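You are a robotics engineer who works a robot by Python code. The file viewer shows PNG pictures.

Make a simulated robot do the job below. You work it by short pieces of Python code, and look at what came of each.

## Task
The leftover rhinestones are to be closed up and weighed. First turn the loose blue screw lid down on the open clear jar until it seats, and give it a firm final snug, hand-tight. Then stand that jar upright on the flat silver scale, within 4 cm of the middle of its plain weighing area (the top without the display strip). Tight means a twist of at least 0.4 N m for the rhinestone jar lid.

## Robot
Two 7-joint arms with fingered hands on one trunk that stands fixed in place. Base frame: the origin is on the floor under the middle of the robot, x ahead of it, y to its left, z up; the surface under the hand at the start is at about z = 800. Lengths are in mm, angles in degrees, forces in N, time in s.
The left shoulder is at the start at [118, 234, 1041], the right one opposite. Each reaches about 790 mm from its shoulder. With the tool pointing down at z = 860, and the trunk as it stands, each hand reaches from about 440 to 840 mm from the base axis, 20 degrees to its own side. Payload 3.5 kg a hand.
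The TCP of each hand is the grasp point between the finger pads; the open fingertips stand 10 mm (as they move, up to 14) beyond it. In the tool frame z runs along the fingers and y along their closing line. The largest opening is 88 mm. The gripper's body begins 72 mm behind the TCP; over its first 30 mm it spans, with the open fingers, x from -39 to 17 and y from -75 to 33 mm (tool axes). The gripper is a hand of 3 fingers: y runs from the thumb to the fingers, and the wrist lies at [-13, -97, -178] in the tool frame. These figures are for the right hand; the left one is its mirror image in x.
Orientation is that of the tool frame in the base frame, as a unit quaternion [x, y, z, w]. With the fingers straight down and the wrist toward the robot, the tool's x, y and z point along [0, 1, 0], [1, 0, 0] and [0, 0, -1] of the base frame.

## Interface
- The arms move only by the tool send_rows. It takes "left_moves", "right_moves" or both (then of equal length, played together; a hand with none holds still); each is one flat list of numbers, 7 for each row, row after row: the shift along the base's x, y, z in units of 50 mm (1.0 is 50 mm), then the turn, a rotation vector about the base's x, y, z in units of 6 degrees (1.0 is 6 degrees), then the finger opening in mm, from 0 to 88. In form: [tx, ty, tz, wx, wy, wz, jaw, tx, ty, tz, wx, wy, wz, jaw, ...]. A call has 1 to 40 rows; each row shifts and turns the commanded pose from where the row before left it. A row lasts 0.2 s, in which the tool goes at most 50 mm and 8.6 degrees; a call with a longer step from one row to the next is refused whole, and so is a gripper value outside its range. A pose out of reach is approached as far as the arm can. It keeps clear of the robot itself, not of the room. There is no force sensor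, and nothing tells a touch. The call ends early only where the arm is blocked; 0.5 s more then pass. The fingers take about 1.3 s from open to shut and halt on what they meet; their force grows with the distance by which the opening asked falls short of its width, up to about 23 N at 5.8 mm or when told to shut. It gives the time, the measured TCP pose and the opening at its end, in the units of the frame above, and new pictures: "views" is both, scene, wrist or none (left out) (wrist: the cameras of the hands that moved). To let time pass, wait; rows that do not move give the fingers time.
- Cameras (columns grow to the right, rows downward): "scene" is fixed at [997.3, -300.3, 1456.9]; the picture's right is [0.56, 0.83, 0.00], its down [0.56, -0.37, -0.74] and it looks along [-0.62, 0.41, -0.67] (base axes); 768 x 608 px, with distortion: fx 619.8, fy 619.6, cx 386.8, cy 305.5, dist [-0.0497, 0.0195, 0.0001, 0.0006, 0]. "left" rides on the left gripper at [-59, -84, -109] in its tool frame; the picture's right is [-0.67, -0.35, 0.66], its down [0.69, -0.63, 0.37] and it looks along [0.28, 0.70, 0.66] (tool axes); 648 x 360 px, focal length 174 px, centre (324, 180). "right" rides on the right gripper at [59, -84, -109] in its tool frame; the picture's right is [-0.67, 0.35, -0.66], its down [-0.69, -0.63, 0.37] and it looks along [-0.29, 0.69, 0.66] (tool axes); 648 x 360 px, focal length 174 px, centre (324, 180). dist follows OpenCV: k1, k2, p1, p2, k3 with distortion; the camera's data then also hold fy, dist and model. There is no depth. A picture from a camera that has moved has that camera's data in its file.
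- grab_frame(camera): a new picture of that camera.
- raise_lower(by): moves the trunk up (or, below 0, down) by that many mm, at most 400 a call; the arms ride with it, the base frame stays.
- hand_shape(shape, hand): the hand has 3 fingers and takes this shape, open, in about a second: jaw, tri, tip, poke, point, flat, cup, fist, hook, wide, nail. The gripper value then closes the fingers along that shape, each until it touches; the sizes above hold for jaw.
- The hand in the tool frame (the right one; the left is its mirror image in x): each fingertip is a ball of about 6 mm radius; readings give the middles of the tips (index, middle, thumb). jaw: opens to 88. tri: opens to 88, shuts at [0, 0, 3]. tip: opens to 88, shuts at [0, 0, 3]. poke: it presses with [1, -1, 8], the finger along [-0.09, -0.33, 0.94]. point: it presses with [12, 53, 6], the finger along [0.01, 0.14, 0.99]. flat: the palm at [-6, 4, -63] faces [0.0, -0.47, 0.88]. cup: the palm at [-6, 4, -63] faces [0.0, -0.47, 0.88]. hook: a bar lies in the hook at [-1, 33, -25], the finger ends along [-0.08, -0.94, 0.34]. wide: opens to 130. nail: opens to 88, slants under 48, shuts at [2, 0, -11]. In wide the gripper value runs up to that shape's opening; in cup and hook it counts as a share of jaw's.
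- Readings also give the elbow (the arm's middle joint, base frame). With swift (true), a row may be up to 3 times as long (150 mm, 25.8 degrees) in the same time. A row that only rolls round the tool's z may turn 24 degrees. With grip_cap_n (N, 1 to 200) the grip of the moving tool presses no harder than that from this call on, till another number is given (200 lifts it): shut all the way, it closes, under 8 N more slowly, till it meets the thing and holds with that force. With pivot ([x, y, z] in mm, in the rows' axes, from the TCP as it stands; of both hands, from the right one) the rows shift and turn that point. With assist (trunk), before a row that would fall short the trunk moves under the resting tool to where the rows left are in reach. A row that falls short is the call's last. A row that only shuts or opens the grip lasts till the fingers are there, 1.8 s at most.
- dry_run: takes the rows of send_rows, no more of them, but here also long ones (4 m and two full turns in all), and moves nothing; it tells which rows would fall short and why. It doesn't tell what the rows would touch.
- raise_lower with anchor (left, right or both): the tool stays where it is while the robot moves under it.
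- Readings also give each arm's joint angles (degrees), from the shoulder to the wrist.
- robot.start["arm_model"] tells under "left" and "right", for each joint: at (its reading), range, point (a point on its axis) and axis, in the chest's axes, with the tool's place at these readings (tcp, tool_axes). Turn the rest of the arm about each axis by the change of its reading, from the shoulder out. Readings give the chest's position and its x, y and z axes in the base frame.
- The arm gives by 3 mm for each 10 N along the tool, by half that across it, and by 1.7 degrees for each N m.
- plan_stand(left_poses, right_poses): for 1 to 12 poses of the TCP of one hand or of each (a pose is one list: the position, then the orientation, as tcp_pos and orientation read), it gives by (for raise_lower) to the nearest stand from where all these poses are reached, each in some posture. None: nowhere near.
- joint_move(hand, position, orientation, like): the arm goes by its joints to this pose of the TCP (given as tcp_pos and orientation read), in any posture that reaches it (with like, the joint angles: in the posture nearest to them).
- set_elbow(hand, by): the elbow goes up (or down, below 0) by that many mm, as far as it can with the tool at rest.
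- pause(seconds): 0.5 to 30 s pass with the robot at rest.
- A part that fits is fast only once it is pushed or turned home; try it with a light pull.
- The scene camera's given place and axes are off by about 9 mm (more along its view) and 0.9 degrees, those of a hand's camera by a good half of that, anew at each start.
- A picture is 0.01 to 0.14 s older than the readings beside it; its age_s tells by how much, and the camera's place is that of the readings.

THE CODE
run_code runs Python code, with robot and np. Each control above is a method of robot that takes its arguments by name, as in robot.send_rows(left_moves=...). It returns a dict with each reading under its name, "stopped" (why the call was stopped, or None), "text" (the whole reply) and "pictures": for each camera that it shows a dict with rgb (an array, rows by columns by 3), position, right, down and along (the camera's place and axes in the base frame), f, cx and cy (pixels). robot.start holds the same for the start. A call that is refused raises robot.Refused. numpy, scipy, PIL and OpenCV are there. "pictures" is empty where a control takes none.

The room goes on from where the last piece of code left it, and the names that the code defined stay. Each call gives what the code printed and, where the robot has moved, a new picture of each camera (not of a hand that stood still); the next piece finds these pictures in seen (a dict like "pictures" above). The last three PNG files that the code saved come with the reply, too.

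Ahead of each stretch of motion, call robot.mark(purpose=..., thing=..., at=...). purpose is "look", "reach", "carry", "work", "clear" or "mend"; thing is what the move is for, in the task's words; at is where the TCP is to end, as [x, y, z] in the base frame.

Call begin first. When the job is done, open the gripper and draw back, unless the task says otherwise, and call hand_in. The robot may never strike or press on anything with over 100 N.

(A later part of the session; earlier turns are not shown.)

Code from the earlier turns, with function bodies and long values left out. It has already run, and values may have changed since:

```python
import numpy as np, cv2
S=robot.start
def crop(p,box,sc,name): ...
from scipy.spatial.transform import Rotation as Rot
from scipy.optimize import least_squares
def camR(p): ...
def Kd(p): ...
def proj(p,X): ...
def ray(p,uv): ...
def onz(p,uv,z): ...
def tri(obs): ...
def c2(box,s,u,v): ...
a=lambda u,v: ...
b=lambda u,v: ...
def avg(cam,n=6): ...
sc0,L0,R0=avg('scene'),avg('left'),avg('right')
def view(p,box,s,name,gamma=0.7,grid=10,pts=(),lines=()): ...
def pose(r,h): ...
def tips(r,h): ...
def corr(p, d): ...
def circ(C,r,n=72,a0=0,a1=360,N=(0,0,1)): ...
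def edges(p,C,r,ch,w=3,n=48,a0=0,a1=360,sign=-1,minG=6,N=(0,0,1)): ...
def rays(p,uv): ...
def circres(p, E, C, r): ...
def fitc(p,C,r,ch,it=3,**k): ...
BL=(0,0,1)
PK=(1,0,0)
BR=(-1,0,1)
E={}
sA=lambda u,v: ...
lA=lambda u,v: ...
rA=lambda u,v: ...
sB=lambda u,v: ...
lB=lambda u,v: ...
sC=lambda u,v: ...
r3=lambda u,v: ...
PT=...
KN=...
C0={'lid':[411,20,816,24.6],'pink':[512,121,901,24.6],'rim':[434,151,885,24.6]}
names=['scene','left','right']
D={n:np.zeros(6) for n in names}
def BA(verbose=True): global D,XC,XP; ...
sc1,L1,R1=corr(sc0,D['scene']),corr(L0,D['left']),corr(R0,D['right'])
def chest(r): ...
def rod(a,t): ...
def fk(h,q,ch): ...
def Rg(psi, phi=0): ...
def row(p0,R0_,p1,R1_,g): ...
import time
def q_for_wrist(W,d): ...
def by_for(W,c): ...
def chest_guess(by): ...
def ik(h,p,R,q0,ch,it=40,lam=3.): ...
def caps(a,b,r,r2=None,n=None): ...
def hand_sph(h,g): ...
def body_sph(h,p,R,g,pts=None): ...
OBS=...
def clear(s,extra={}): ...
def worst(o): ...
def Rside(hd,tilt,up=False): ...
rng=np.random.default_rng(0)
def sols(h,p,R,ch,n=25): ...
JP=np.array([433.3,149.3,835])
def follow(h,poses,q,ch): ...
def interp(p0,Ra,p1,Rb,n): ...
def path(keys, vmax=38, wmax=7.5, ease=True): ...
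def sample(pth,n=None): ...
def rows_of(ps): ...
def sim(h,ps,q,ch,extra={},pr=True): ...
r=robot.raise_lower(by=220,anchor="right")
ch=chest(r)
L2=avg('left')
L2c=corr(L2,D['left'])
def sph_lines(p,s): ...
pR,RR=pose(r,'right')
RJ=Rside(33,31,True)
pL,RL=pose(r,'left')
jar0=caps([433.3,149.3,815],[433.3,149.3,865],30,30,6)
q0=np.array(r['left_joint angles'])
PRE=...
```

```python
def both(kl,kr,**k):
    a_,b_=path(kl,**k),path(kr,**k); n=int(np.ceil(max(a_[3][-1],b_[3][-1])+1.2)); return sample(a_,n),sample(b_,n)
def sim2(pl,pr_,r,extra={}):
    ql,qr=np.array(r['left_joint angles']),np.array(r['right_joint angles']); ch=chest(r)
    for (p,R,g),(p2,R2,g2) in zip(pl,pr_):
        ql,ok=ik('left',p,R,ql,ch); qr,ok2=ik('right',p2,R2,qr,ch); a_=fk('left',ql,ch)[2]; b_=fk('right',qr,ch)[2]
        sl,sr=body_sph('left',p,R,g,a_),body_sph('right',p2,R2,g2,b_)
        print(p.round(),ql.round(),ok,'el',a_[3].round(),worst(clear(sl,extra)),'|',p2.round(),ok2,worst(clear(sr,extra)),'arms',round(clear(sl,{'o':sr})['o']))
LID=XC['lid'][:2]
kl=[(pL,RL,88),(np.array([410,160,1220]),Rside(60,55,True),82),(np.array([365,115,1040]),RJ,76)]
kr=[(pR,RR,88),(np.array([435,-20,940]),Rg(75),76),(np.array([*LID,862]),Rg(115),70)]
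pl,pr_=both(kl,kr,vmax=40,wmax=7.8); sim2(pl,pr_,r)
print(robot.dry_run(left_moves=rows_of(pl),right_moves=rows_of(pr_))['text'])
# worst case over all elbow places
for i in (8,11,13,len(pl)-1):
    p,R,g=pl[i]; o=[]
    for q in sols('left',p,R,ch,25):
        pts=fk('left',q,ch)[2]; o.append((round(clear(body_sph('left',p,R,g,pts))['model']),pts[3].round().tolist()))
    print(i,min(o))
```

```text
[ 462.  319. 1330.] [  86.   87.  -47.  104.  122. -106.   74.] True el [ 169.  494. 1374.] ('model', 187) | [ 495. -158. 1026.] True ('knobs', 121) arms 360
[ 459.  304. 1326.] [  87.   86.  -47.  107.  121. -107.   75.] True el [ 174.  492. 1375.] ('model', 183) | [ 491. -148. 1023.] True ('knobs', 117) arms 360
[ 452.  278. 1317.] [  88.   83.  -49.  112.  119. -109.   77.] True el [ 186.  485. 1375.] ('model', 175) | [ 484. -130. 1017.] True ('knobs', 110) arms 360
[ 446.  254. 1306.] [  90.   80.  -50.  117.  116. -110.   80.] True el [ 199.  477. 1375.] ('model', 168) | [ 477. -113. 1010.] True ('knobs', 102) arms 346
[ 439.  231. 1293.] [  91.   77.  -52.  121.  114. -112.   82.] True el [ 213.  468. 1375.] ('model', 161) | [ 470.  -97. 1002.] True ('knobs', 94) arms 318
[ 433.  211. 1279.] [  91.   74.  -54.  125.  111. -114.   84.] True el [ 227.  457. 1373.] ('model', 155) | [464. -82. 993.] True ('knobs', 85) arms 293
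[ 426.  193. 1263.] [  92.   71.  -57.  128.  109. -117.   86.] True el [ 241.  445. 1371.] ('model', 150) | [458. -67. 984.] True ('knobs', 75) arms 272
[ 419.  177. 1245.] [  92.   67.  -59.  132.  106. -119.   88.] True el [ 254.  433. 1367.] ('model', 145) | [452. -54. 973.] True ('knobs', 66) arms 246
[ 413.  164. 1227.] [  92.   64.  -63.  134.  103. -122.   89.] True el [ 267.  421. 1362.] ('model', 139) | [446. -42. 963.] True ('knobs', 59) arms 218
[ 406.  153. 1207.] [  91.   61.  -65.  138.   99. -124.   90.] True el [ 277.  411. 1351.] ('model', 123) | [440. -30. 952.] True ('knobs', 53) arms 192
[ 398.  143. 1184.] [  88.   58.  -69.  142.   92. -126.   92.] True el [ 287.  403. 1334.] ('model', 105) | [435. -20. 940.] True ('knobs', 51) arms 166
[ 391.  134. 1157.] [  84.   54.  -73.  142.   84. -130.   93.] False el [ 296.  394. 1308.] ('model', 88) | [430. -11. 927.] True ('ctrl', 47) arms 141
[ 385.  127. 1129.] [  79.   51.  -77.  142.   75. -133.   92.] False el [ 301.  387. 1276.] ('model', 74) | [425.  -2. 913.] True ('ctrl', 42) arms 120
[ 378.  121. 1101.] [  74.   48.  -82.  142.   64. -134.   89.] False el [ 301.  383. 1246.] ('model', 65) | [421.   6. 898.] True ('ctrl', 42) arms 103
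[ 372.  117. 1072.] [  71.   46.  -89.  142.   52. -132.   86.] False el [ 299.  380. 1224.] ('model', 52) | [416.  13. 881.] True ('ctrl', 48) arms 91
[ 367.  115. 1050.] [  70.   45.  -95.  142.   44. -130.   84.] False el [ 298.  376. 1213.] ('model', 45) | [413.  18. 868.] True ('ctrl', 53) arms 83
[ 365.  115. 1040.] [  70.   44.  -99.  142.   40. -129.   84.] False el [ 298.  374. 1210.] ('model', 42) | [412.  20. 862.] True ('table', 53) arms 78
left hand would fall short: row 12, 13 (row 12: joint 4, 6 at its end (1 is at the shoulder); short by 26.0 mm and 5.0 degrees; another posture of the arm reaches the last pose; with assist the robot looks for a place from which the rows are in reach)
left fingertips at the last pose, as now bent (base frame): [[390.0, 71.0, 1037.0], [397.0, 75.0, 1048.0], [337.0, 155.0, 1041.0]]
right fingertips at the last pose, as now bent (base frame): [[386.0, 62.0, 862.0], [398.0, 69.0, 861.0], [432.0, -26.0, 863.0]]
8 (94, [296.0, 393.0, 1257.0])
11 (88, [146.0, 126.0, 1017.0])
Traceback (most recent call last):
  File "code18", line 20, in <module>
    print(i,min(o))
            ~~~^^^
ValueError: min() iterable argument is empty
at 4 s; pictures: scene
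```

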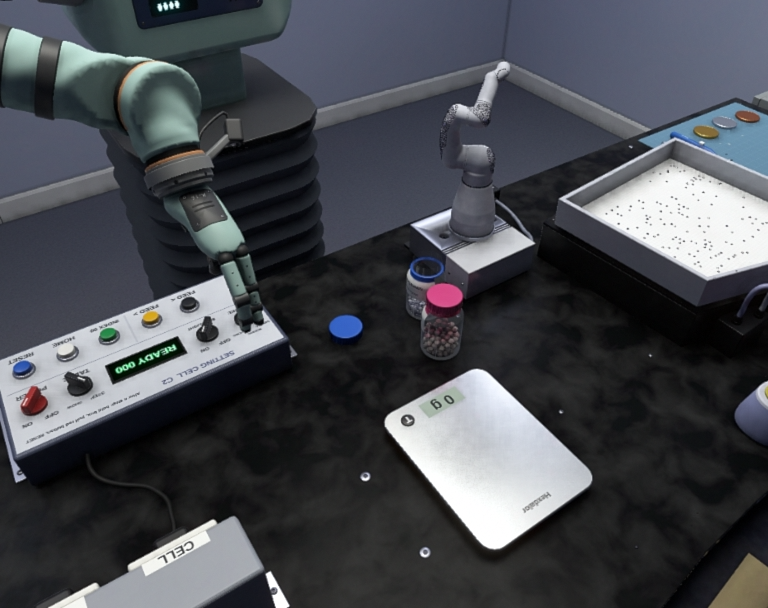

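```python
c0,c1=chest(S),chest(r)
for h in ('left','right'):
    q=np.array(S[h+'_joint angles']); p0,R0_=pose(S,h); p1,_=pose(r,h)
    for t in np.linspace(0,1,11)[1:]:
        cc=(c0[0]+(c1[0]-c0[0])*t,Rot.from_euler('y',np.radians(16.56+(2.06-16.56)*t)).as_matrix()); q,_=ik(h,p0+(p1-p0)*t,R0_,q,cc)
    print(h,q.round(),r[h+'_joint angles'])
res=[]
for x in (400,440):
  for y in (60,110):
    for z in (1000,1060,1120):
      for Rw,nm in ((RJ,'33/31'),(Rside(33,45,True),'33/45')):
        for seed in ([0,22,-45,125,-15,-70,5],[20,33,-65,130,-5,-90,30],[35,40,-75,130,10,-105,45]):
            qg,ok=ik('left',np.array([x,y,z]),Rw,seed,ch)
            if not ok or qg[3]>138: continue
            m=1e9
            for t in np.linspace(.3,1,8):
                q=q0+(qg-q0)*t; p_,R_,pts,_=fk('left',q,ch); m=min(m,clear(body_sph('left',p_,R_,88,pts))['model'])
            res.append((round(m),x,y,z,nm,qg.round().tolist(),pts[3].round().tolist()))
for o in sorted(res,reverse=True)[:25]: print(o)
```

```text
left [  79.   83.  -36.  104.  122. -114.   77.] [86.4, 87.2, -46.9, 105.4, 122.3, -106.4, 74.5]
right [ 86.  59. -94. 113.  68. -72. 109.] [86.0, 59.1, -94.1, 113.5, 68.0, -72.4, 109.3]
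(38, 440, 110, 1120, '33/45', [50.0, 42.0, -44.0, 135.0, 60.0, -114.0, 40.0], [259.0, 390.0, 1141.0])
(38, 440, 110, 1120, '33/31', [48.0, 39.0, -51.0, 137.0, 42.0, -116.0, 36.0], [253.0, 381.0, 1123.0])
(37, 440, 110, 1060, '33/45', [46.0, 44.0, -54.0, 132.0, 45.0, -102.0, 40.0], [242.0, 404.0, 1130.0])
(33, 440, 110, 1060, '33/31', [45.0, 42.0, -61.0, 133.0, 28.0, -106.0, 38.0], [238.0, 394.0, 1114.0])
(29, 440, 110, 1120, '33/31', [34.0, 26.0, -38.0, 136.0, 34.0, -116.0, 16.0], [212.0, 335.0, 1050.0])
(27, 440, 110, 1120, '33/45', [37.0, 24.0, -29.0, 134.0, 55.0, -124.0, 23.0], [224.0, 325.0, 1056.0])
(27, 440, 110, 1060, '33/31', [31.0, 32.0, -48.0, 133.0, 22.0, -103.0, 19.0], [191.0, 365.0, 1048.0])
(26, 440, 110, 1060, '33/45', [32.0, 31.0, -39.0, 132.0, 42.0, -107.0, 22.0], [200.0, 362.0, 1054.0])
(25, 400, 110, 1000, '33/45', [39.0, 44.0, -63.0, 134.0, 31.0, -99.0, 43.0], [212.0, 411.0, 1101.0])
(25, 400, 60, 1060, '33/45', [41.0, 28.0, -53.0, 134.0, 44.0, -120.0, 42.0], [236.0, 337.0, 1072.0])
(24, 400, 110, 1000, '33/45', [24.0, 34.0, -48.0, 134.0, 27.0, -98.0, 25.0], [157.0, 382.0, 1037.0])
(24, 400, 110, 1000, '33/31', [38.0, 41.0, -71.0, 133.0, 15.0, -104.0, 43.0], [209.0, 398.0, 1087.0])
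(24, 400, 60, 1060, '33/31', [40.0, 27.0, -62.0, 134.0, 27.0, -121.0, 39.0], [231.0, 332.0, 1065.0])
(23, 400, 60, 1060, '33/31', [27.0, 19.0, -53.0, 133.0, 15.0, -113.0, 18.0], [175.0, 303.0, 1014.0])
(22, 440, 110, 1120, '33/31', [22.0, 5.0, -27.0, 136.0, 22.0, -110.0, -12.0], [152.0, 246.0, 995.0])
(22, 440, 110, 1000, '33/45', [44.0, 45.0, -63.0, 127.0, 32.0, -91.0, 41.0], [230.0, 408.0, 1119.0])
(21, 440, 110, 1060, '33/45', [19.0, 8.0, -24.0, 131.0, 32.0, -109.0, -5.0], [138.0, 262.0, 990.0])
(21, 400, 60, 1060, '33/45', [28.0, 16.0, -42.0, 134.0, 34.0, -119.0, 22.0], [179.0, 289.0, 1014.0])
(21, 400, 60, 1000, '33/45', [39.0, 32.0, -63.0, 129.0, 31.0, -107.0, 43.0], [223.0, 357.0, 1070.0])
(20, 400, 110, 1000, '33/31', [23.0, 34.0, -57.0, 132.0, 7.0, -97.0, 24.0], [151.0, 381.0, 1033.0])
(20, 400, 60, 1120, '33/31', [43.0, 22.0, -52.0, 138.0, 39.0, -134.0, 37.0], [243.0, 302.0, 1066.0])
(20, 400, 60, 1120, '33/31', [31.0, 11.0, -45.0, 137.0, 26.0, -126.0, 15.0], [193.0, 261.0, 1018.0])
(19, 400, 60, 1120, '33/45', [44.0, 22.0, -43.0, 137.0, 59.0, -138.0, 45.0], [252.0, 302.0, 1075.0])
(19, 400, 60, 1120, '33/31', [18.0, -5.0, -38.0, 136.0, 9.0, -113.0, -13.0], [122.0, 191.0, 988.0])
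(18, 440, 110, 1060, '33/31', [16.0, 13.0, -33.0, 132.0, 13.0, -95.0, -9.0], [121.0, 289.0, 987.0])
at 4 s; pictures: none, as the robot has not moved
```

```python
PRE=JP-RJ[:,2]*70+[0,0,30]
MOD=OBS['model']
def evalpath(x,pr=False):
    k=[(pL,RL),(x[0:3],Rside(x[3],x[4],True)@Rot.from_euler('z',x[5],degrees=True).as_matrix()),(x[6:9],Rside(x[9],x[10],True)@Rot.from_euler('z',x[11],degrees=True).as_matrix()),(PRE,RJ),(JP,RJ)]
    q=q0.copy(); m=1e9; cost=0; jm=0
    for i,(a_,b_) in enumerate(zip(k[:-1],k[1:])):
        cost+=max(np.linalg.norm(a_[0]-b_[0])/40,np.degrees(Rot.from_matrix(a_[1]@b_[1].T).magnitude())/7.8)
        for p_,R_ in interp(*a_,*b_,[4,5,4,2][i]):
            q,ok=ik('left',p_,R_,q,ch,it=8); pts=fk('left',q,ch)[2]
            if not ok: cost+=10
            jm=max(jm,q[3]-137,abs(q[5])-135)
            s=np.vstack([caps(pts[5],pts[3],46,52),caps(pts[3],pts[1],52,55)]) if i==3 else body_sph('left',p_,R_,80,pts)
            m=min(m,(np.linalg.norm(s[:,None,:3]-MOD[None,:,:3],axis=2)-s[:,None,3]-MOD[None,:,3]).min())
            if pr: print(p_.round(),q.round(),ok,pts[3].round(),round(m))
    return -min(m,55)/5+cost+jm, m, cost
x=np.array([460,150,1220,70,55,0,430,100,1040,40,35,0.]); best=evalpath(x); sg=np.array([20,20,25,10,8,10]*2); t=time.time(); n=0
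while time.time()-t<60:
    y=x+rng.normal(size=12)*sg*rng.choice([.3,1])*(rng.random(12)<.5); e=evalpath(y); n+=1
    if e[0]<best[0]: x,best=y,e
print(n,x.round(),best); evalpath(x,True)
```

```text
971 [ 441.  173. 1236.   65.   78.    8.  420.  130. 1058.   15.   61.  -12.] (np.float64(6.200254798540524), np.float64(46.5780328565247), np.float64(15.515861369845464))
[ 457.  283. 1306.] [  84.   84.  -46.  110.  119. -103.   71.] True [ 181.  491. 1366.] 167
[ 452.  246. 1283.] [  82.   80.  -46.  115.  116. -101.   68.] True [ 197.  484. 1356.] 150
[ 447.  210. 1259.] [  81.   76.  -47.  118.  112. -100.   66.] True [ 218.  472. 1345.] 141
[ 441.  173. 1236.] [ 81.  70. -48. 121. 109. -99.  63.] True [ 241.  456. 1332.] 141
[ 437.  165. 1200.] [ 73.  69. -47. 126.  99. -94.  58.] True [ 239.  462. 1304.] 119
[ 433.  156. 1165.] [ 66.  68. -47. 130.  89. -89.  53.] True [ 236.  466. 1275.] 90
[ 428.  147. 1129.] [ 59.  66. -47. 133.  78. -83.  46.] True [ 230.  468. 1244.] 68
[ 424.  138. 1094.] [ 52.  63. -48. 134.  68. -78.  38.] True [ 220.  469. 1212.] 57
[ 420.  130. 1058.] [ 45.  61. -50. 134.  57. -71.  30.] True [ 208.  469. 1183.] 55
[ 410.  126. 1019.] [ 39.  55. -55. 135.  40. -78.  34.] True [ 199.  454. 1141.] 48
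[401. 123. 980.] [ 33.  49. -61. 133.  23. -83.  35.] True [ 182.  437. 1100.] 48
[392. 120. 940.] [ 28.  44. -67. 128.   6. -85.  36.] True [ 162.  417. 1066.] 48
[383. 117. 901.] [ 23.  38. -72. 120.  -9. -86.  39.] True [ 143.  396. 1039.] 48
[408. 133. 868.] [ 26.  39. -74. 111. -13. -78.  43.] True [ 153.  400. 1047.] 48
[433. 149. 835.] [ 28.  39. -75. 102. -17. -70.  47.] True [ 162.  397. 1050.] 47
at 4 s; pictures: none, as the robot has not moved
```

```python
Rz=lambda a:Rot.from_euler('z',a,degrees=True).as_matrix()
K1=(x[0:3].copy(),Rside(x[3],x[4],True)@Rz(x[5]),84); K2=(x[6:9].copy(),Rside(x[9],x[10],True)@Rz(x[11]),78)
CMD={'left':(pL,Rg(0),88),'right':(np.array([495.4,-158,1027.3]),Rg(0),88)}
CMD['right']=(pR,Rg(0),88)
LOG=[]
def send(pl=None,pr=None,**k):
    global r
    a_={}
    if pl: a_['left_moves']=rows_of(pl)
    if pr: a_['right_moves']=rows_of(pr)
    r=robot.send_rows(**a_,**k); LOG.append(r)
    if r['stopped']: print('STOPPED',r['stopped'],r['text'])
    for h,ps in (('left',pl),('right',pr)):
        if ps: CMD[h]=ps[-1]
    status(); return r
def status(rr=None):
    rr=rr or r
    for h in ('left','right'):
        p,R=pose(rr,h); print(h,p,'err',(p-CMD[h][0]).round(1),np.degrees(Rot.from_matrix(R@CMD[h][1].T).as_rotvec()).round(2),'gap',rr[h+'_finger_gap'],'q',rr[h+'_joint angles'],'el',rr[h+'_elbow'])
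kl=[CMD['left'],K1,K2]
kr=[CMD['right'],(np.array([435,-20,945]),Rg(75),76),(np.array([*LID,860]),Rg(115),70)]
pl,pr_=both(kl,kr,vmax=40,wmax=7.8); sim2(pl[::3]+[pl[-1]],pr_[::3]+[pr_[-1]],r)
d=robot.dry_run(left_moves=rows_of(pl),right_moves=rows_of(pr_))['text']; print(d)
if d.startswith('every'):
    robot.mark(purpose="reach",thing="blue screw lid (right hand) and open clear jar (left hand)",at=[412,20,860])
    send(pl,pr_); print(r['text'])
```

```text
[ 462.  319. 1330.] [  86.   87.  -47.  104.  122. -107.   74.] True el [ 169.  494. 1374.] ('model', 187) | [ 495. -158. 1026.] True ('knobs', 121) arms 360
[ 455.  257. 1307.] [  86.   81.  -47.  111.  119. -105.   73.] True el [ 196.  481. 1368.] ('model', 170) | [ 477. -113. 1013.] True ('knobs', 105) arms 360
[ 446.  195. 1264.] [  84.   73.  -48.  118.  113. -102.   68.] True el [ 229.  463. 1348.] ('model', 152) | [458. -67. 988.] True ('knobs', 80) arms 277
[ 437.  161. 1210.] [ 75.  68. -47. 125. 101. -95.  59.] True el [ 243.  458. 1310.] ('model', 128) | [440. -30. 957.] True ('knobs', 57) arms 202
[ 428.  138. 1138.] [ 61.  64. -47. 133.  80. -86.  47.] True el [ 238.  461. 1246.] ('model', 79) | [425.  -2. 917.] True ('ctrl', 45) arms 139
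[ 421.  130. 1067.] [ 46.  61. -49. 134.  60. -73.  31.] True el [ 211.  467. 1186.] ('model', 58) | [413.  18. 867.] True ('ctrl', 53) arms 93
[ 420.  130. 1058.] [ 45.  61. -49. 134.  58. -71.  29.] True el [ 207.  468. 1180.] ('model', 55) | [412.  20. 860.] True ('table', 51) arms 89
every row is in reach
left fingertips at the last pose, as now bent (base frame): [[436.0, 81.0, 1061.0], [448.0, 87.0, 1066.0], [397.0, 172.0, 1054.0]]
right fingertips at the last pose, as now bent (base frame): [[386.0, 62.0, 860.0], [398.0, 69.0, 859.0], [432.0, -26.0, 861.0]]
left [ 418.3  128.  1059. ] err [-1.4 -1.7  1. ] [0.01 0.06 0.11] gap 75.7 q [46.7, 62.0, -51.1, 135.5, 57.3, -71.5, 31.9] el [211.9, 470.1, 1188.0]
right [411.9  20.  861.3] err [0.2 0.2 1.3] [ 0.06  0.25 -0.18] gap 72.7 q [67.6, 24.0, -87.3, 69.1, 130.7, -57.3, -60.0] el [312.8, -277.7, 1164.3]
time: 8.2
left_tcp_pos: [418.3, 128.0, 1059.0]
left_orientation: [0.942, 0.225, 0.249, -0.008]
left_finger_gap: 75.7
left_shape: jaw
left_fingertips: [[-4.7, 45.7, 2.8], [8.7, 45.7, 2.9], [-0.4, -45.7, 1.9]]
left_joint angles: [46.7, 62.0, -51.1, 135.5, 57.3, -71.5, 31.9]
left_elbow: [211.9, 470.1, 1188.0]
right_tcp_pos: [411.9, 20.0, 861.3]
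right_orientation: [-0.215, 0.977, 0.001, -0.002]
right_finger_gap: 72.7
right_shape: jaw
right_fingertips: [[4.9, 40.4, 4.9], [-9.0, 40.3, 3.3], [0.2, -42.4, 2.2]]
right_joint angles: [67.6, 24.0, -87.3, 69.1, 130.7, -57.3, -60.0]
right_elbow: [312.8, -277.7, 1164.3]
left joints allow a turn about the tool's z of: [280.0, -120.0]
right joints allow a turn about the tool's z of: [30.0, -60.0]
trunk travel left (down, up): [-345.0, 110.0]
chest position: [-17.5, 0.3, 1269.4]
chest axes: [[0.9993, 0.0, -0.0364], [0.0, 1.0, -0.0008], [0.0364, 0.0008, 0.9993]]
at 8 s; pictures: scene, right, left
```

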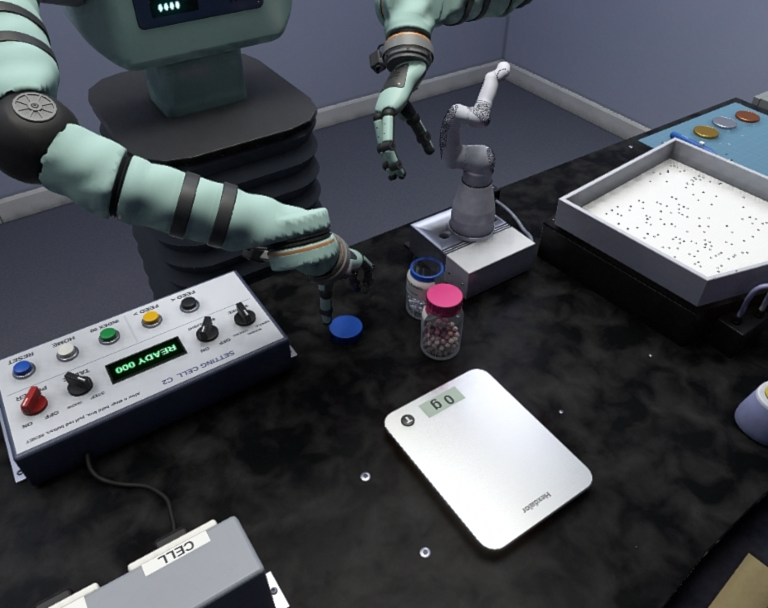

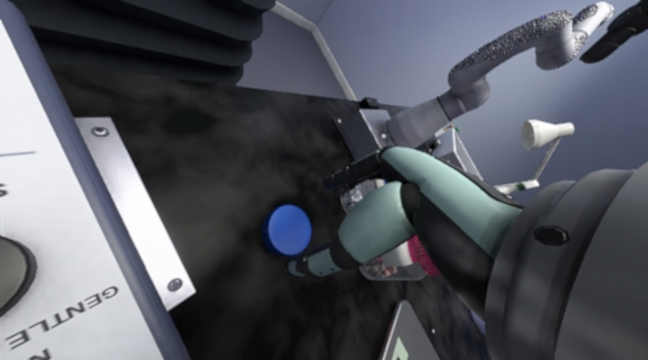

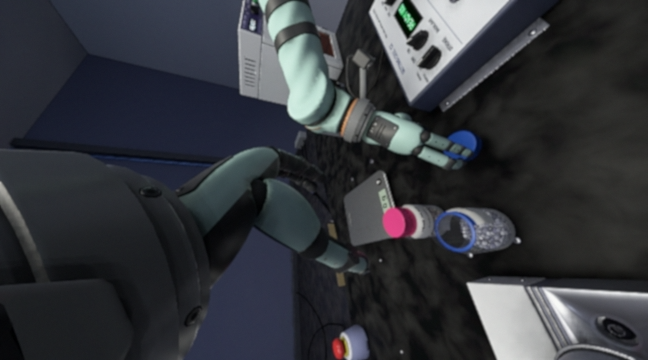

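```python
r_1=r; sc3,L3,R3=avg('scene',3),avg('left'),avg('right')
L3c,R3c,sc3c=corr(L3,D['left']),corr(R3,D['right']),corr(sc3,D['scene'])
view(R3c,(240,160,420,300),7,'a.png',lines=[proj(R3c,circ(XC['lid'][:3],24.6)),proj(R3c,circ([*LID,800],25.5))],pts=proj(R3c,tips(r,'right')))
view(L3c,(335,115,535,275),6,'b.png',lines=[proj(L3c,circ(XC[k][:3],XC[k][3])) for k in XC],pts=np.vstack([proj(L3c,tips(r,'right')),proj(L3c,tips(r,'left')),proj(L3c,[XP[k] for k in ('T','b1','c1','c2')])]))
view(sc3c,(300,120,460,350),5,'c.png',pts=np.vstack([proj(sc3c,tips(r,'right')),proj(sc3c,tips(r,'left'))]))
```

```text
scene diff 0.797713073373538
left diff 4.509069215820759
right diff 16.96282721764975
at 8 s; pictures: a.png, b.png, c.png
```

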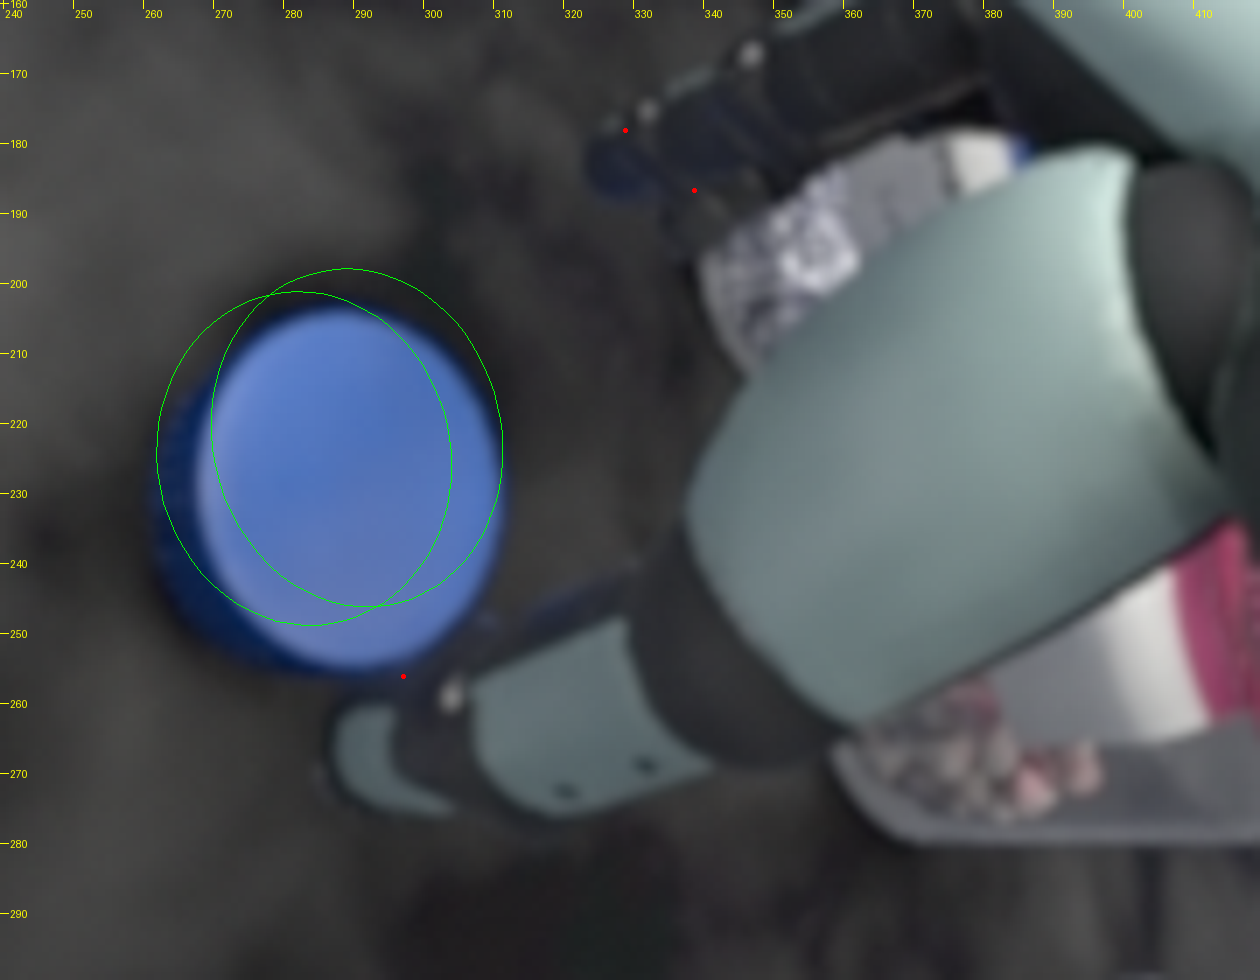

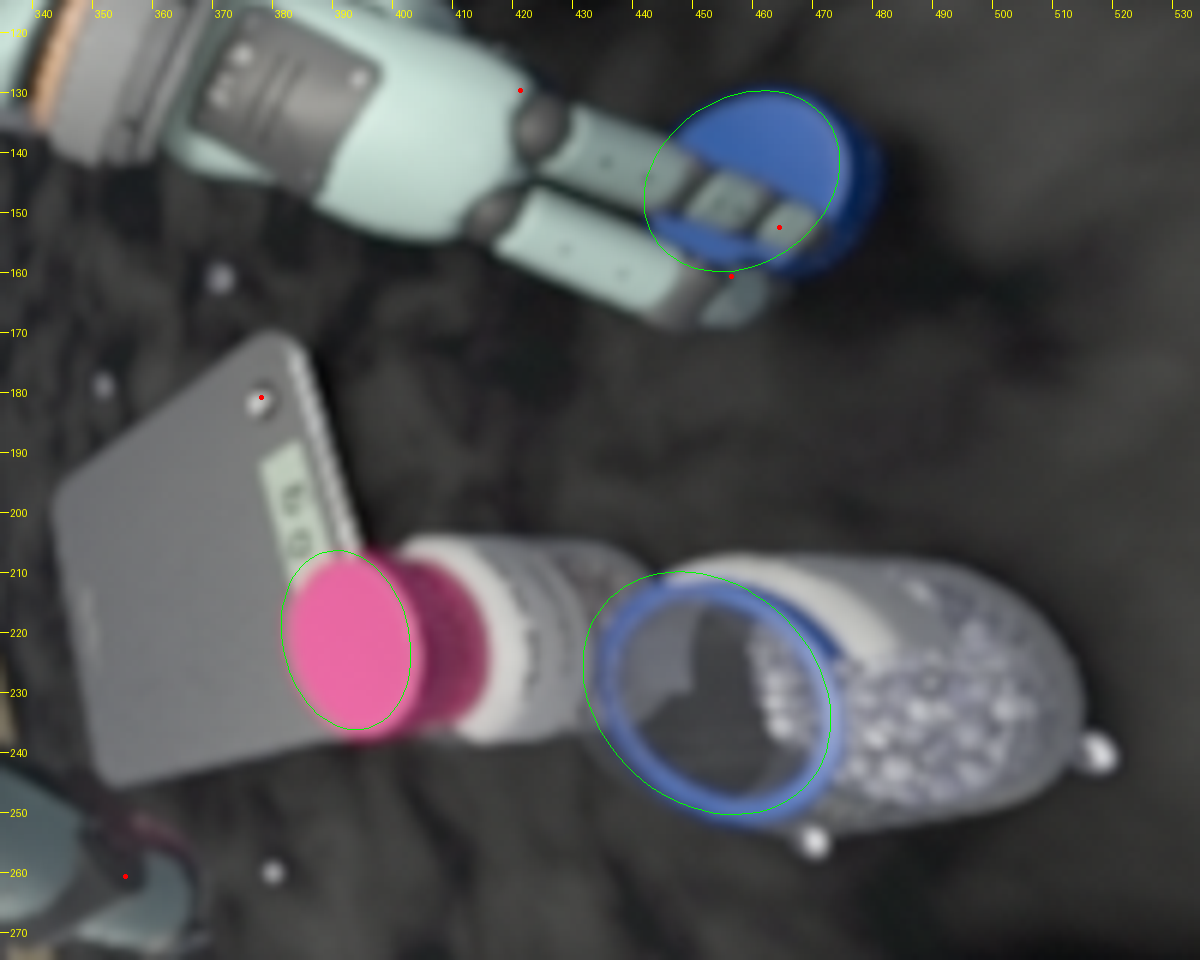

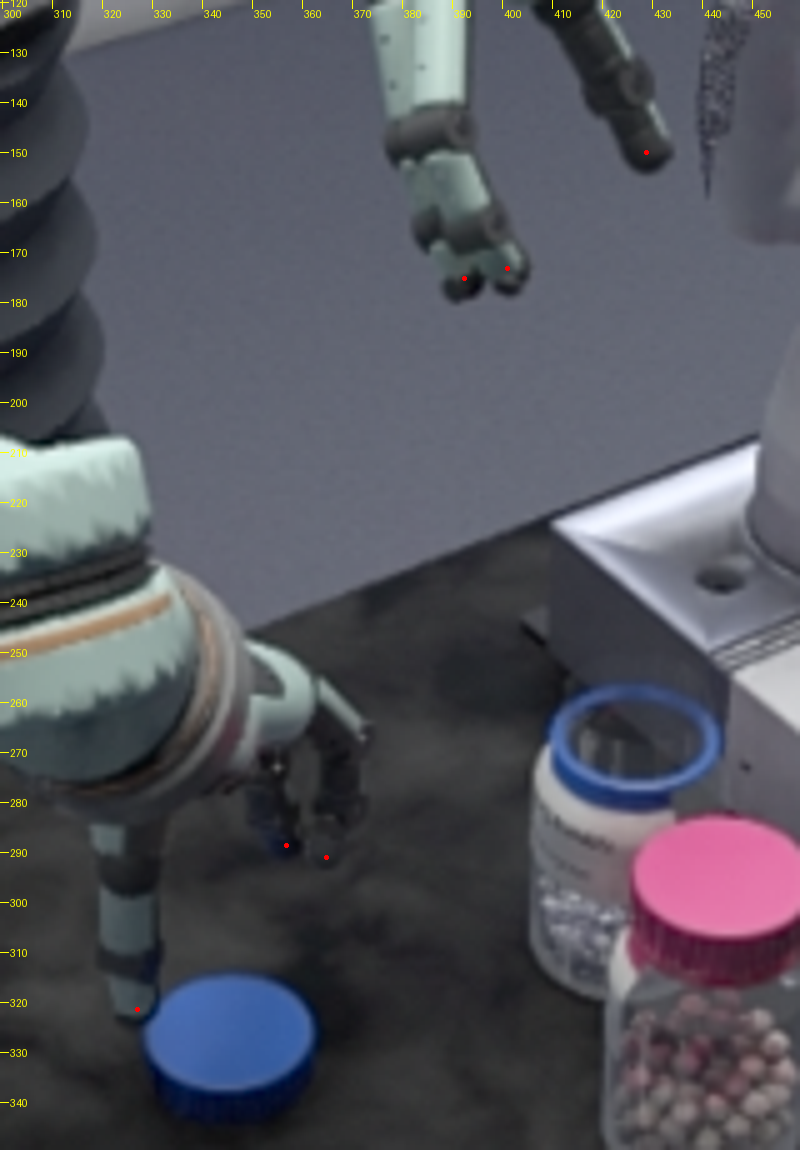

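```python
l3=lambda u,v:c2((335,115),6,u,v); l2=lambda u,v:c2((420,165),6,u,v); s3=lambda u,v:c2((300,120),5,u,v); r3a=lambda u,v:c2((240,160),7,u,v)
E['lid']+=[('right',R3,fitc(R3,onz(R3,r3a(348,488),815.4),25,BL,w=3)),('left',L2,fitc(L2,onz(L2,l2(988,222),815.4),24.6,BL,w=2))]
E['pink']+=[('left',L3,fitc(L3,onz(L3,l3(355,645),901.6),24.6,PK,w=2)),('left',L2,fitc(L2,onz(L2,l2(436,140),901.6),24.6,PK,w=2))]
E['rim']+=[('left',L3,fitc(L3,onz(L3,l3(718,698),884),24.6,BR,w=2)),('left',L2,fitc(L2,onz(L2,l2(580,355),884),24.6,BR,w=2))]
PT['T']+=[('left',L3,l3(260,403))]; PT['s1']+=[('left',L3,l3(220,277))]; PT['s2']+=[('left',L3,l3(103,385))]; PT['s3']+=[('left',L3,l3(273,872)),('left',L2,l2(26,62))]
PT['d1']+=[('left',L3,l3(300,440))];PT['d2']+=[('left',L3,l3(258,462))]
PT['b1']+=[('left',L2,l2(355,405))];PT['b2']+=[('left',L2,l2(67,597))]
PT['b3']=[('scene',sc0,s3(549,524)),('left',L2,l2(840,828))]
PT['s4']=[('left',L0,lB(545,163)),('left',L2,l2(388,365)),('left',L3,l3(815,843))]
PT['s5']=[('left',L0,lB(775,281)),('left',L2,l2(574,473)),('left',L3,l3(1098,752))]
LEV=[['T','d1','d2','d3','d4'],['s1','s2','s3','s4','s5'],['b1','b2','b3']]
tl,tr_=tips(r_1,'left'),tips(r_1,'right')
KN+=[('scene',sc0,tl[0],s3(462,283),1.2),('scene',sc0,tl[1],s3(508,274),1.2),('scene',sc0,tl[2],s3(649,151),1.2),('scene',sc0,tr_[2],s3(132,1003),1.2),('scene',sc0,tr_[1],s3(324,845),1.5),('right',R3,tr_[0],r3a(620,165),1.5)]
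view(R3,(60,95,220,320),5,'a.png')
view(R0,(80,245,190,300),8,'b.png')
SIG={'scene':[.55]*3+[5,5,9],'left':[.35]*3+[4,4,6],'right':[.35]*3+[4,4,6]}
BA()
```

```text
[416.998  15.558 815.4  ] 24.83 48 rms 0.08
[416.48   24.099 815.4  ] 24.76 48 rms 0.2
[510.537 118.5   901.6  ] 24.78 47 rms 0.43
[516.049 121.774 901.6  ] 24.72 47 rms 0.35
[433.668 148.356 884.   ] 24.41 45 rms 0.43
[437.757 152.597 884.   ] 25.48 48 rms 0.34
T [609.4  -3.  818.2] [[0.3, -0.0], [-0.0, -0.1], [0.1, 0.3], [0.9, -0.2]]
d1 [597.2  21.4 817.3] [[-0.3, -0.0], [-0.1, -0.3], [-0.1, -0.2], [-0.1, 0.4]]
d2 [621.7  21.5 818.1] [[-0.1, -0.0], [-0.1, -0.0], [0.2, 0.0], [0.6, 0.3]]
d3 [620.8  82.6 817.8] [[0.3, -0.0], [0.1, -0.2], [-0.1, 0.2]]
d4 [596.5  82.3 817.4] [[-0.1, 0.1], [-0.0, -0.3], [-0.1, -0.2]]
s1 [638.8 -85.8 798.2] [[0.3, -0.0], [0.1, -0.3], [0.1, 0.3], [0.2, 0.3]]
s2 [756.2 -81.9 798. ] [[0.2, -0.1], [0.0, -0.3], [0.4, 0.2], [0.4, 0.1]]
s3 [698.8 184.8 798.5] [[-0.3, 0.1], [-0.4, 0.1], [0.4, -0.2], [0.4, 0.2], [0.0, 0.2]]
b1 [459.6 213.  860. ] [[-0.0, 0.2], [-0.1, -0.1], [0.1, 0.4]]
b2 [458.  354.5 859.5] [[0.1, -0.1], [0.1, 0.1], [0.1, -0.4]]
c1 [431.3 -84.5 863.3] [[0.4, -0.1], [0.1, 0.2]]
c2 [416.5 -62.6 802.6] [[-0.1, 0.0], [-0.1, -0.1]]
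b3 [303.8 211.8 859.3] [[-0.5, -0.3], [-0.3, -0.0]]
s4 [475.6 185.5 798.3] [[0.0, 0.3], [-0.3, 0.1], [-0.1, -0.2]]
s5 [411.  171.2 798.2] [[0.1, -0.1], [-0.2, -0.0], [0.0, 0.0]]
lid [414.5  20.3 813.8  24.8] [np.float64(0.16), np.float64(0.24), np.float64(0.17), np.float64(0.2), np.float64(0.29)]
pink [514.4 121.3 900.9  24.9] [np.float64(0.3), np.float64(0.17), np.float64(0.32), np.float64(0.6), np.float64(0.43)]
rim [434.9 151.  882.6  25.3] [np.float64(0.32), np.float64(0.43), np.float64(0.42), np.float64(0.49)]
known [-1.6  1. ] known [0.1 0.7] known [-2. -1.] known [-1.1 -2.4] known [-1.1 -1.7] known [-0.6 -1. ] known [-1.2 -1.2] known [-1.3  0.2] known [-0.3 -0.4] known [-0.8  1. ] known [-0.3 -0.8] 
{'scene': array([-0.431,  0.012, -0.487,  2.388, -3.983,  0.892]), 'left': array([-0.384,  0.061, -0.505, -5.062,  0.845, -6.382]), 'right': array([-0.182, -0.206, -0.408,  1.347, -4.091,  3.459])}
sd {'lid': array([0.386, 0.3  , 0.745, 0.093]), 'pink': array([0.429, 0.392, 0.698, 0.117]), 'rim': array([0.36 , 0.328, 0.72 , 0.123])}
at 8 s; pictures: a.png, b.png
```

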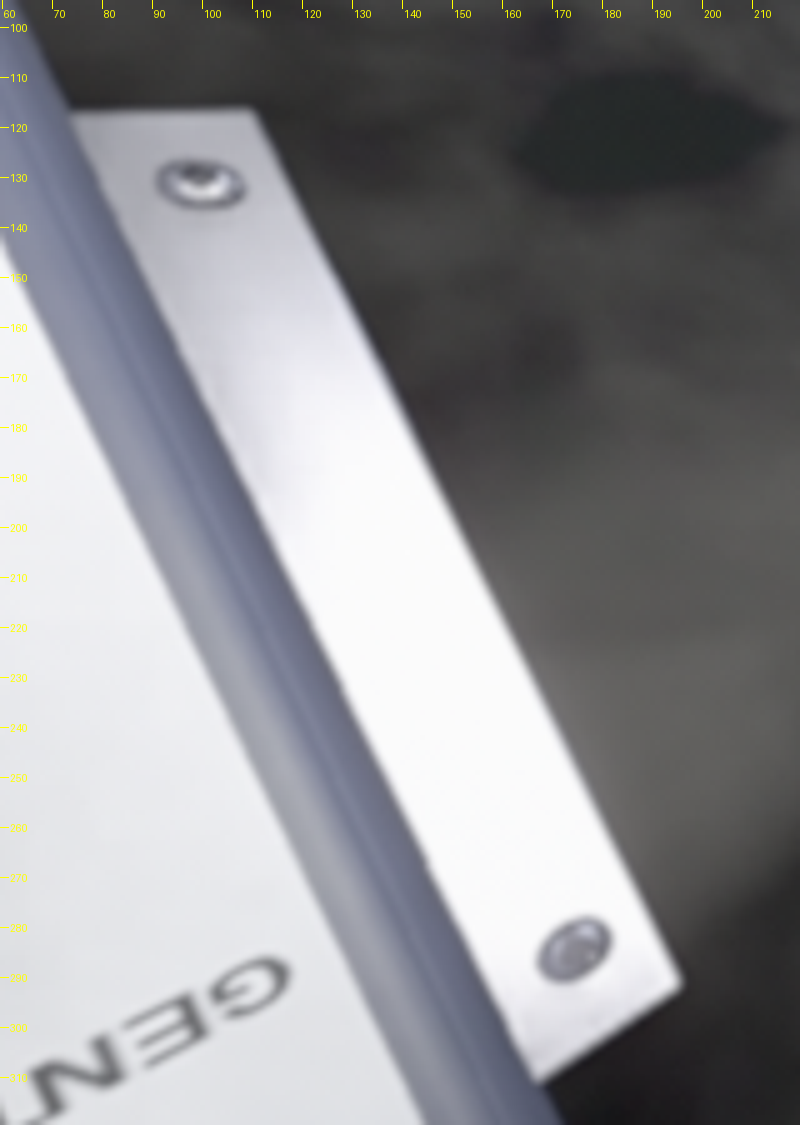

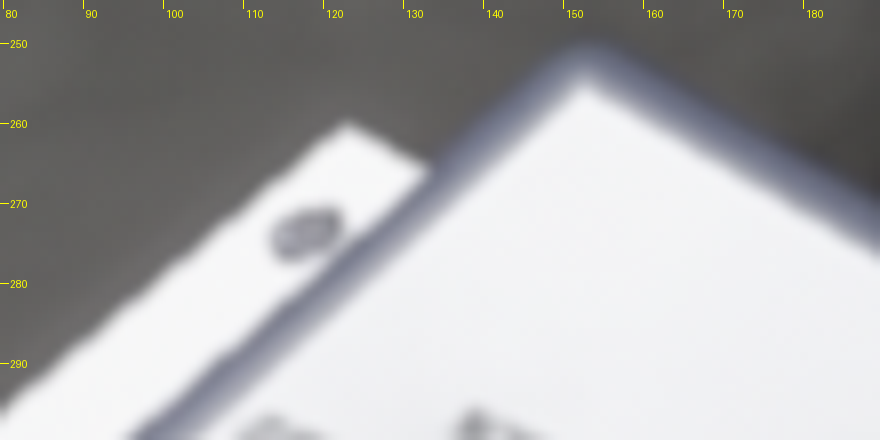

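```python
PT['c2'][1]=('right',R0,c2((80,245),8,347,121)); PT['c2']+=[('right',R3,c2((60,95),5,685,987))]
PT['c3']=[('right',R0,c2((80,245),8,307,234)),('right',R3,c2((60,95),5,574,949))]
def BA(verbose=True):
    global XP,XC,D,DV
    pk=list(PT); ck=list(E); vs={}
    for o in [o for k in pk for o in PT[k]]+[o for k in ck for o in E[k]]+list(KN):
        if o[0]!='scene': vs.setdefault(id(o[1]),len(vs))
    n1=18+3*len(pk); n2=n1+4*len(ck)
    x0=np.r_[np.concatenate([D[n] for n in names]),np.concatenate([XP[k] if k in XP else tri([(p,u) for _,p,u in PT[k]])[0] for k in pk]),np.concatenate([XC.get(k,C0.get(k)) for k in ck]),np.zeros(6*len(vs))]
    def un(x): return {n:x[6*i:6*i+6] for i,n in enumerate(names)},{k:x[18+3*i:21+3*i] for i,k in enumerate(pk)},{k:x[n1+4*i:n1+4+4*i] for i,k in enumerate(ck)},x[n2:].reshape(-1,6)
    def f(x,pr=False):
        d,P,C,V=un(x); r=[d[n]/SIG[n] for n in names]+[(V/np.array([.1]*3+[.5]*3)).ravel()]; cache={}
        def cp(n,p):
            if id(p) not in cache: cache[id(p)]=corr(p,d[n]+(V[vs[id(p)]] if n!='scene' else 0))
            return cache[id(p)]
        for k in pk:
            e=[proj(cp(n,p),P[k])[0]-u for n,p,u in PT[k]]; r+= [q/.35 for q in e]
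            if pr: print(k,P[k].round(1),np.abs(e).max().round(1),end='; ')
        for k in ck:
            e=[circres(cp(n,p),Ed,C[k][:3],C[k][3]) for n,p,Ed in E[k]]; r+=[q/(.35*np.sqrt(len(q)/6)) for q in e]
            if pr: print('\n',k,C[k].round(1),[float(np.sqrt(np.mean(q**2)).round(2)) for q in e],end='')
        for n,p,X,u,s in KN:
            e=proj(cp(n,p),X)[0]-u; r.append(e/s)
            if pr: print(' kn',e.round(1),end='')
        for g in LEV:
            z=np.array([P[k][2] for k in g]); r.append((z-z.mean())/.7)
        return np.concatenate(r)
    s=least_squares(f,x0,loss='soft_l1',max_nfev=25); D,XP,XC,V=un(s.x); DV={k:V[i] for k,i in vs.items()}; f(s.x,verbose); print(); print(D)
    cov=np.linalg.inv(s.jac.T@s.jac); print('sd',un(np.sqrt(np.diag(cov)))[2])
BA()
```

```text
T [609.5  -4.6 819.8] 0.6; d1 [597.3  19.9 818.6] 0.4; d2 [621.8  19.9 819.5] 0.3; d3 [621.1  80.9 819.2] 0.3; d4 [596.9  80.6 818.9] 0.3; s1 [638.5 -87.4 799.8] 0.2; s2 [755.9 -83.8 799.6] 0.3; s3 [699.2 182.8 799.9] 0.4; b1 [460.3 211.9 861.1] 0.4; b2 [458.9 353.1 860.5] 0.3; c1 [431.  -85.3 864.3] 0.2; c2 [416.7 -63.1 804.3] 0.2; b3 [304.9 211.2 860.5] 0.4; s4 [476.  184.3 799.8] 0.4; s5 [411.7 170.2 799.9] 0.1; c3 [404.3 -71.1 800.8] 0.3; 
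 lid [414.7  19.4 815.2  24.8] [0.13, 0.23, 0.17, 0.12, 0.29]
 pink [514.8 120.2 901.7  24.9] [0.32, 0.19, 0.31, 0.55, 0.38]
 rim [435.5 150.1 883.7  25.2] [0.33, 0.4, 0.4, 0.5] kn [-1.7  0.7] kn [-0.1  0.6] kn [-1.3 -0.7] kn [-0.3 -2.2] kn [-0.6 -1.2] kn [-0.4 -0.9] kn [-1.1 -1.2] kn [-1.3  0.3] kn [ 0.2 -0.1] kn [-0.5  1.3] kn [-0.7 -1.2]
{'scene': array([-0.338,  0.049, -0.325,  1.228, -2.844,  1.051]), 'left': array([-0.182,  0.198, -0.537, -5.677,  1.206, -5.061]), 'right': array([-0.156, -0.028, -0.094,  1.557, -3.033,  2.937])}
sd {'lid': array([0.592, 0.589, 1.034, 0.109]), 'pink': array([0.638, 0.65 , 0.835, 0.123]), 'rim': array([0.631, 0.653, 0.885, 0.133])}
at 8 s; pictures: none, as the robot has not moved
```

```python
G=np.array([413.7,19.3,812.5])
robot.mark(purpose="reach",thing="blue screw lid",at=G.tolist())
ps=sample(path([CMD['right'],(G+[0,0,22],Rg(115),70),(G,Rg(115),68)],vmax=16))
ps+=[(G,Rg(115),68),(G,Rg(115),0)]
send(pr=ps); print(r['right_fingertips'])
r_2=r; R4=avg('right'); L4=avg('left'); sc4=avg('scene',3)
R4c=corr(R4,D['right']); L4c=corr(L4,D['left'])
view(R4c,(250,160,400,290),8,'a.png',lines=[proj(R4c,circ(XC['lid'][:3],24.8))],pts=proj(R4c,tips(r,'right')))
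view(L4c,(410,100,530,200),8,'b.png',lines=[proj(L4c,circ(XC['lid'][:3],24.8))],pts=proj(L4c,tips(r,'right')))
```

```text
left [ 418.3  128.  1058.9] err [-1.4 -1.7  0.9] [-0.02  0.16  0.11] gap 75.7 q [46.7, 62.0, -51.1, 135.5, 57.3, -71.5, 31.9] el [211.9, 470.1, 1188.0]
right [413.4  18.9 814.3] err [-0.3 -0.4  1.8] [ 0.06  0.25 -0.29] gap 42.8 q [62.3, 18.6, -85.6, 58.4, 130.3, -58.8, -66.9] el [300.1, -256.2, 1128.7]
[[5.0, 25.3, 3.5], [-8.9, 24.5, 2.4], [-0.3, -31.0, 3.6]]
right diff 2.511699817101052
left diff 1.9420610425240055
scene diff 0.7965016504477339
at 11 s; pictures: scene, right, a.png, b.png
```

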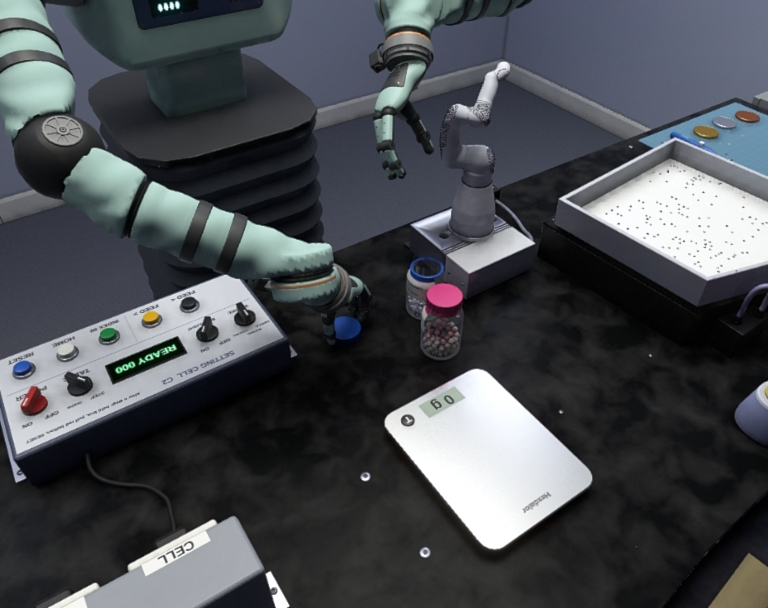

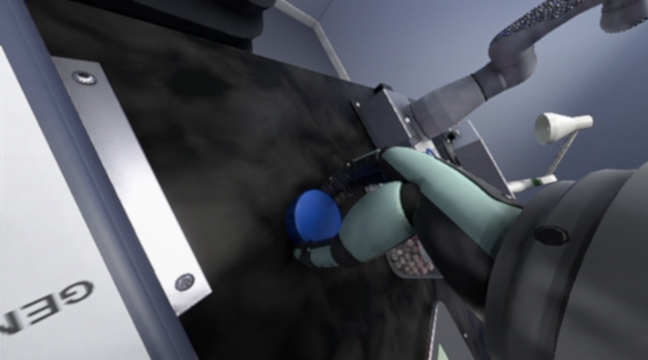

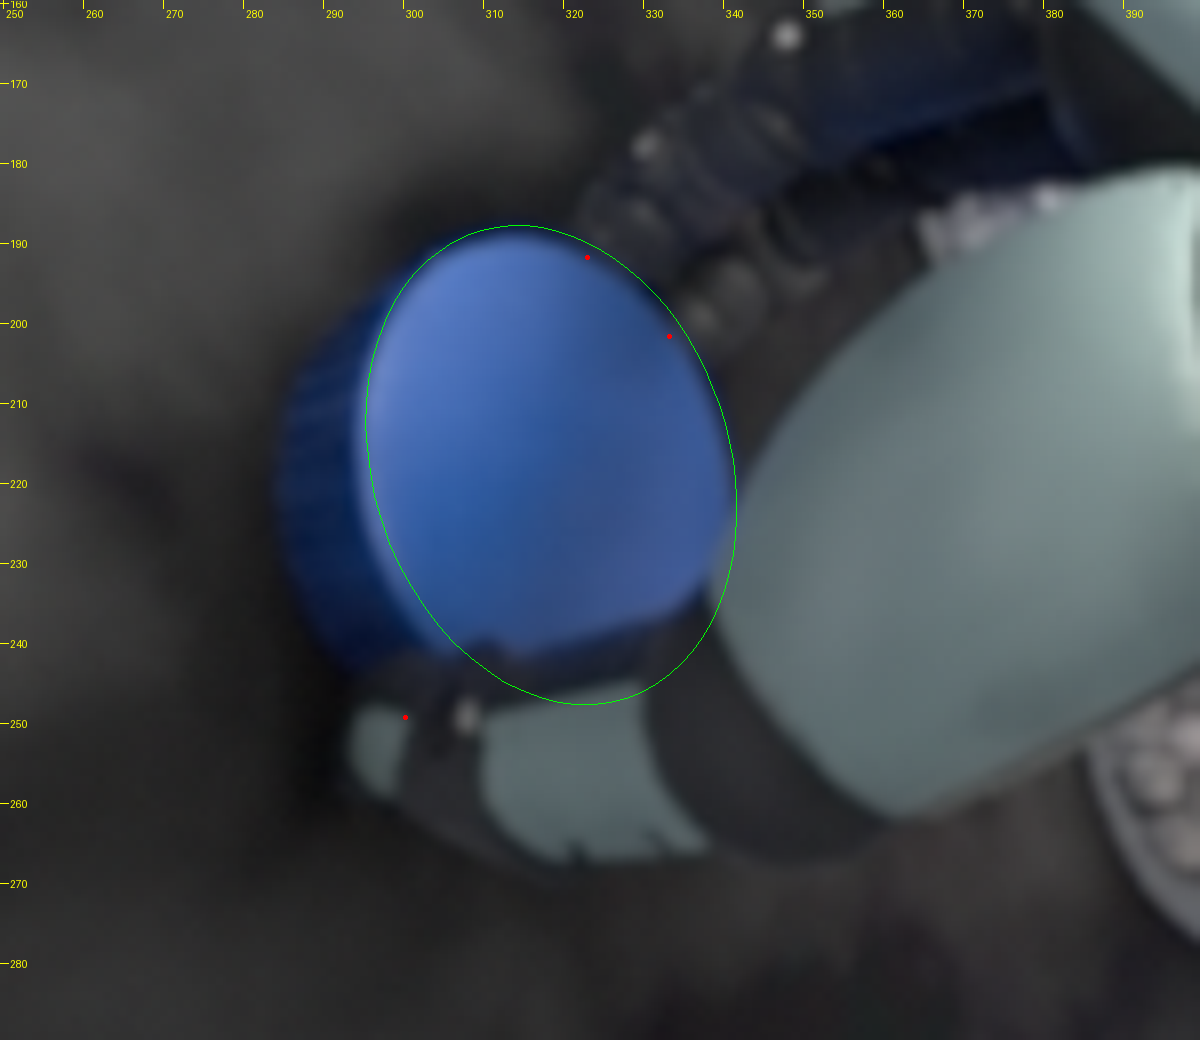

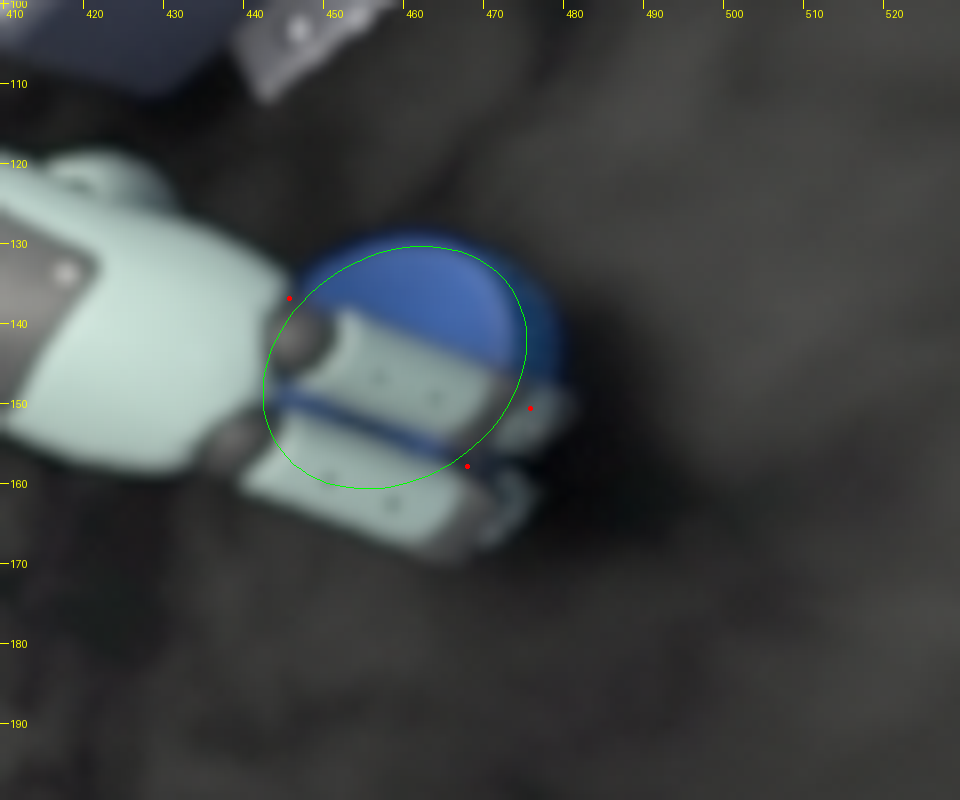

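```python
def intool(p,rr,h,mirror=False):
    P,R=pose(rr,h); q=dict(p); q['position']=R.T@(p['position']-P)
    for k in('right','down','along'): q[k]=R.T@p[k]
    return q
sc1=corr(sc0,D['scene']); L3c=corr(L3,D['left']+DV[id(L3)])
A_=intool(sc1,S,'right'); B_=intool(L3c,r_1,'right')
print('index MCP',tri([(A_,sC(562,493)),(B_,l3(543,127))])); print('middle MCP',tri([(A_,sC(477,535)),(B_,l3(492,215))]))
def overlay(p,rr,h,box,s,name):
    P,R=pose(rr,h); sp=body_sph(h,P,R,rr[h+'_finger_gap']); view(p,box,s,name,lines=sph_lines(p,sp),grid=20)
overlay(sc1,S,'right',(120,80,290,345),4,'a.png')
overlay(L3c,r_1,'right',(270,30,490,190),6,'b.png')
overlay(corr(sc3,D['scene']),r_1,'left',(350,0,470,190),6,'c.png')
```

```text
index MCP (array([  9.633,  28.665, -71.495]), [array([-0.2, -0.2]), array([ 0.2, -0. ])])
middle MCP (array([ -9.5  ,  31.823, -72.114]), [array([-0.6, -0.6]), array([0.7, 0. ])])
at 11 s; pictures: a.png, b.png, c.png
```

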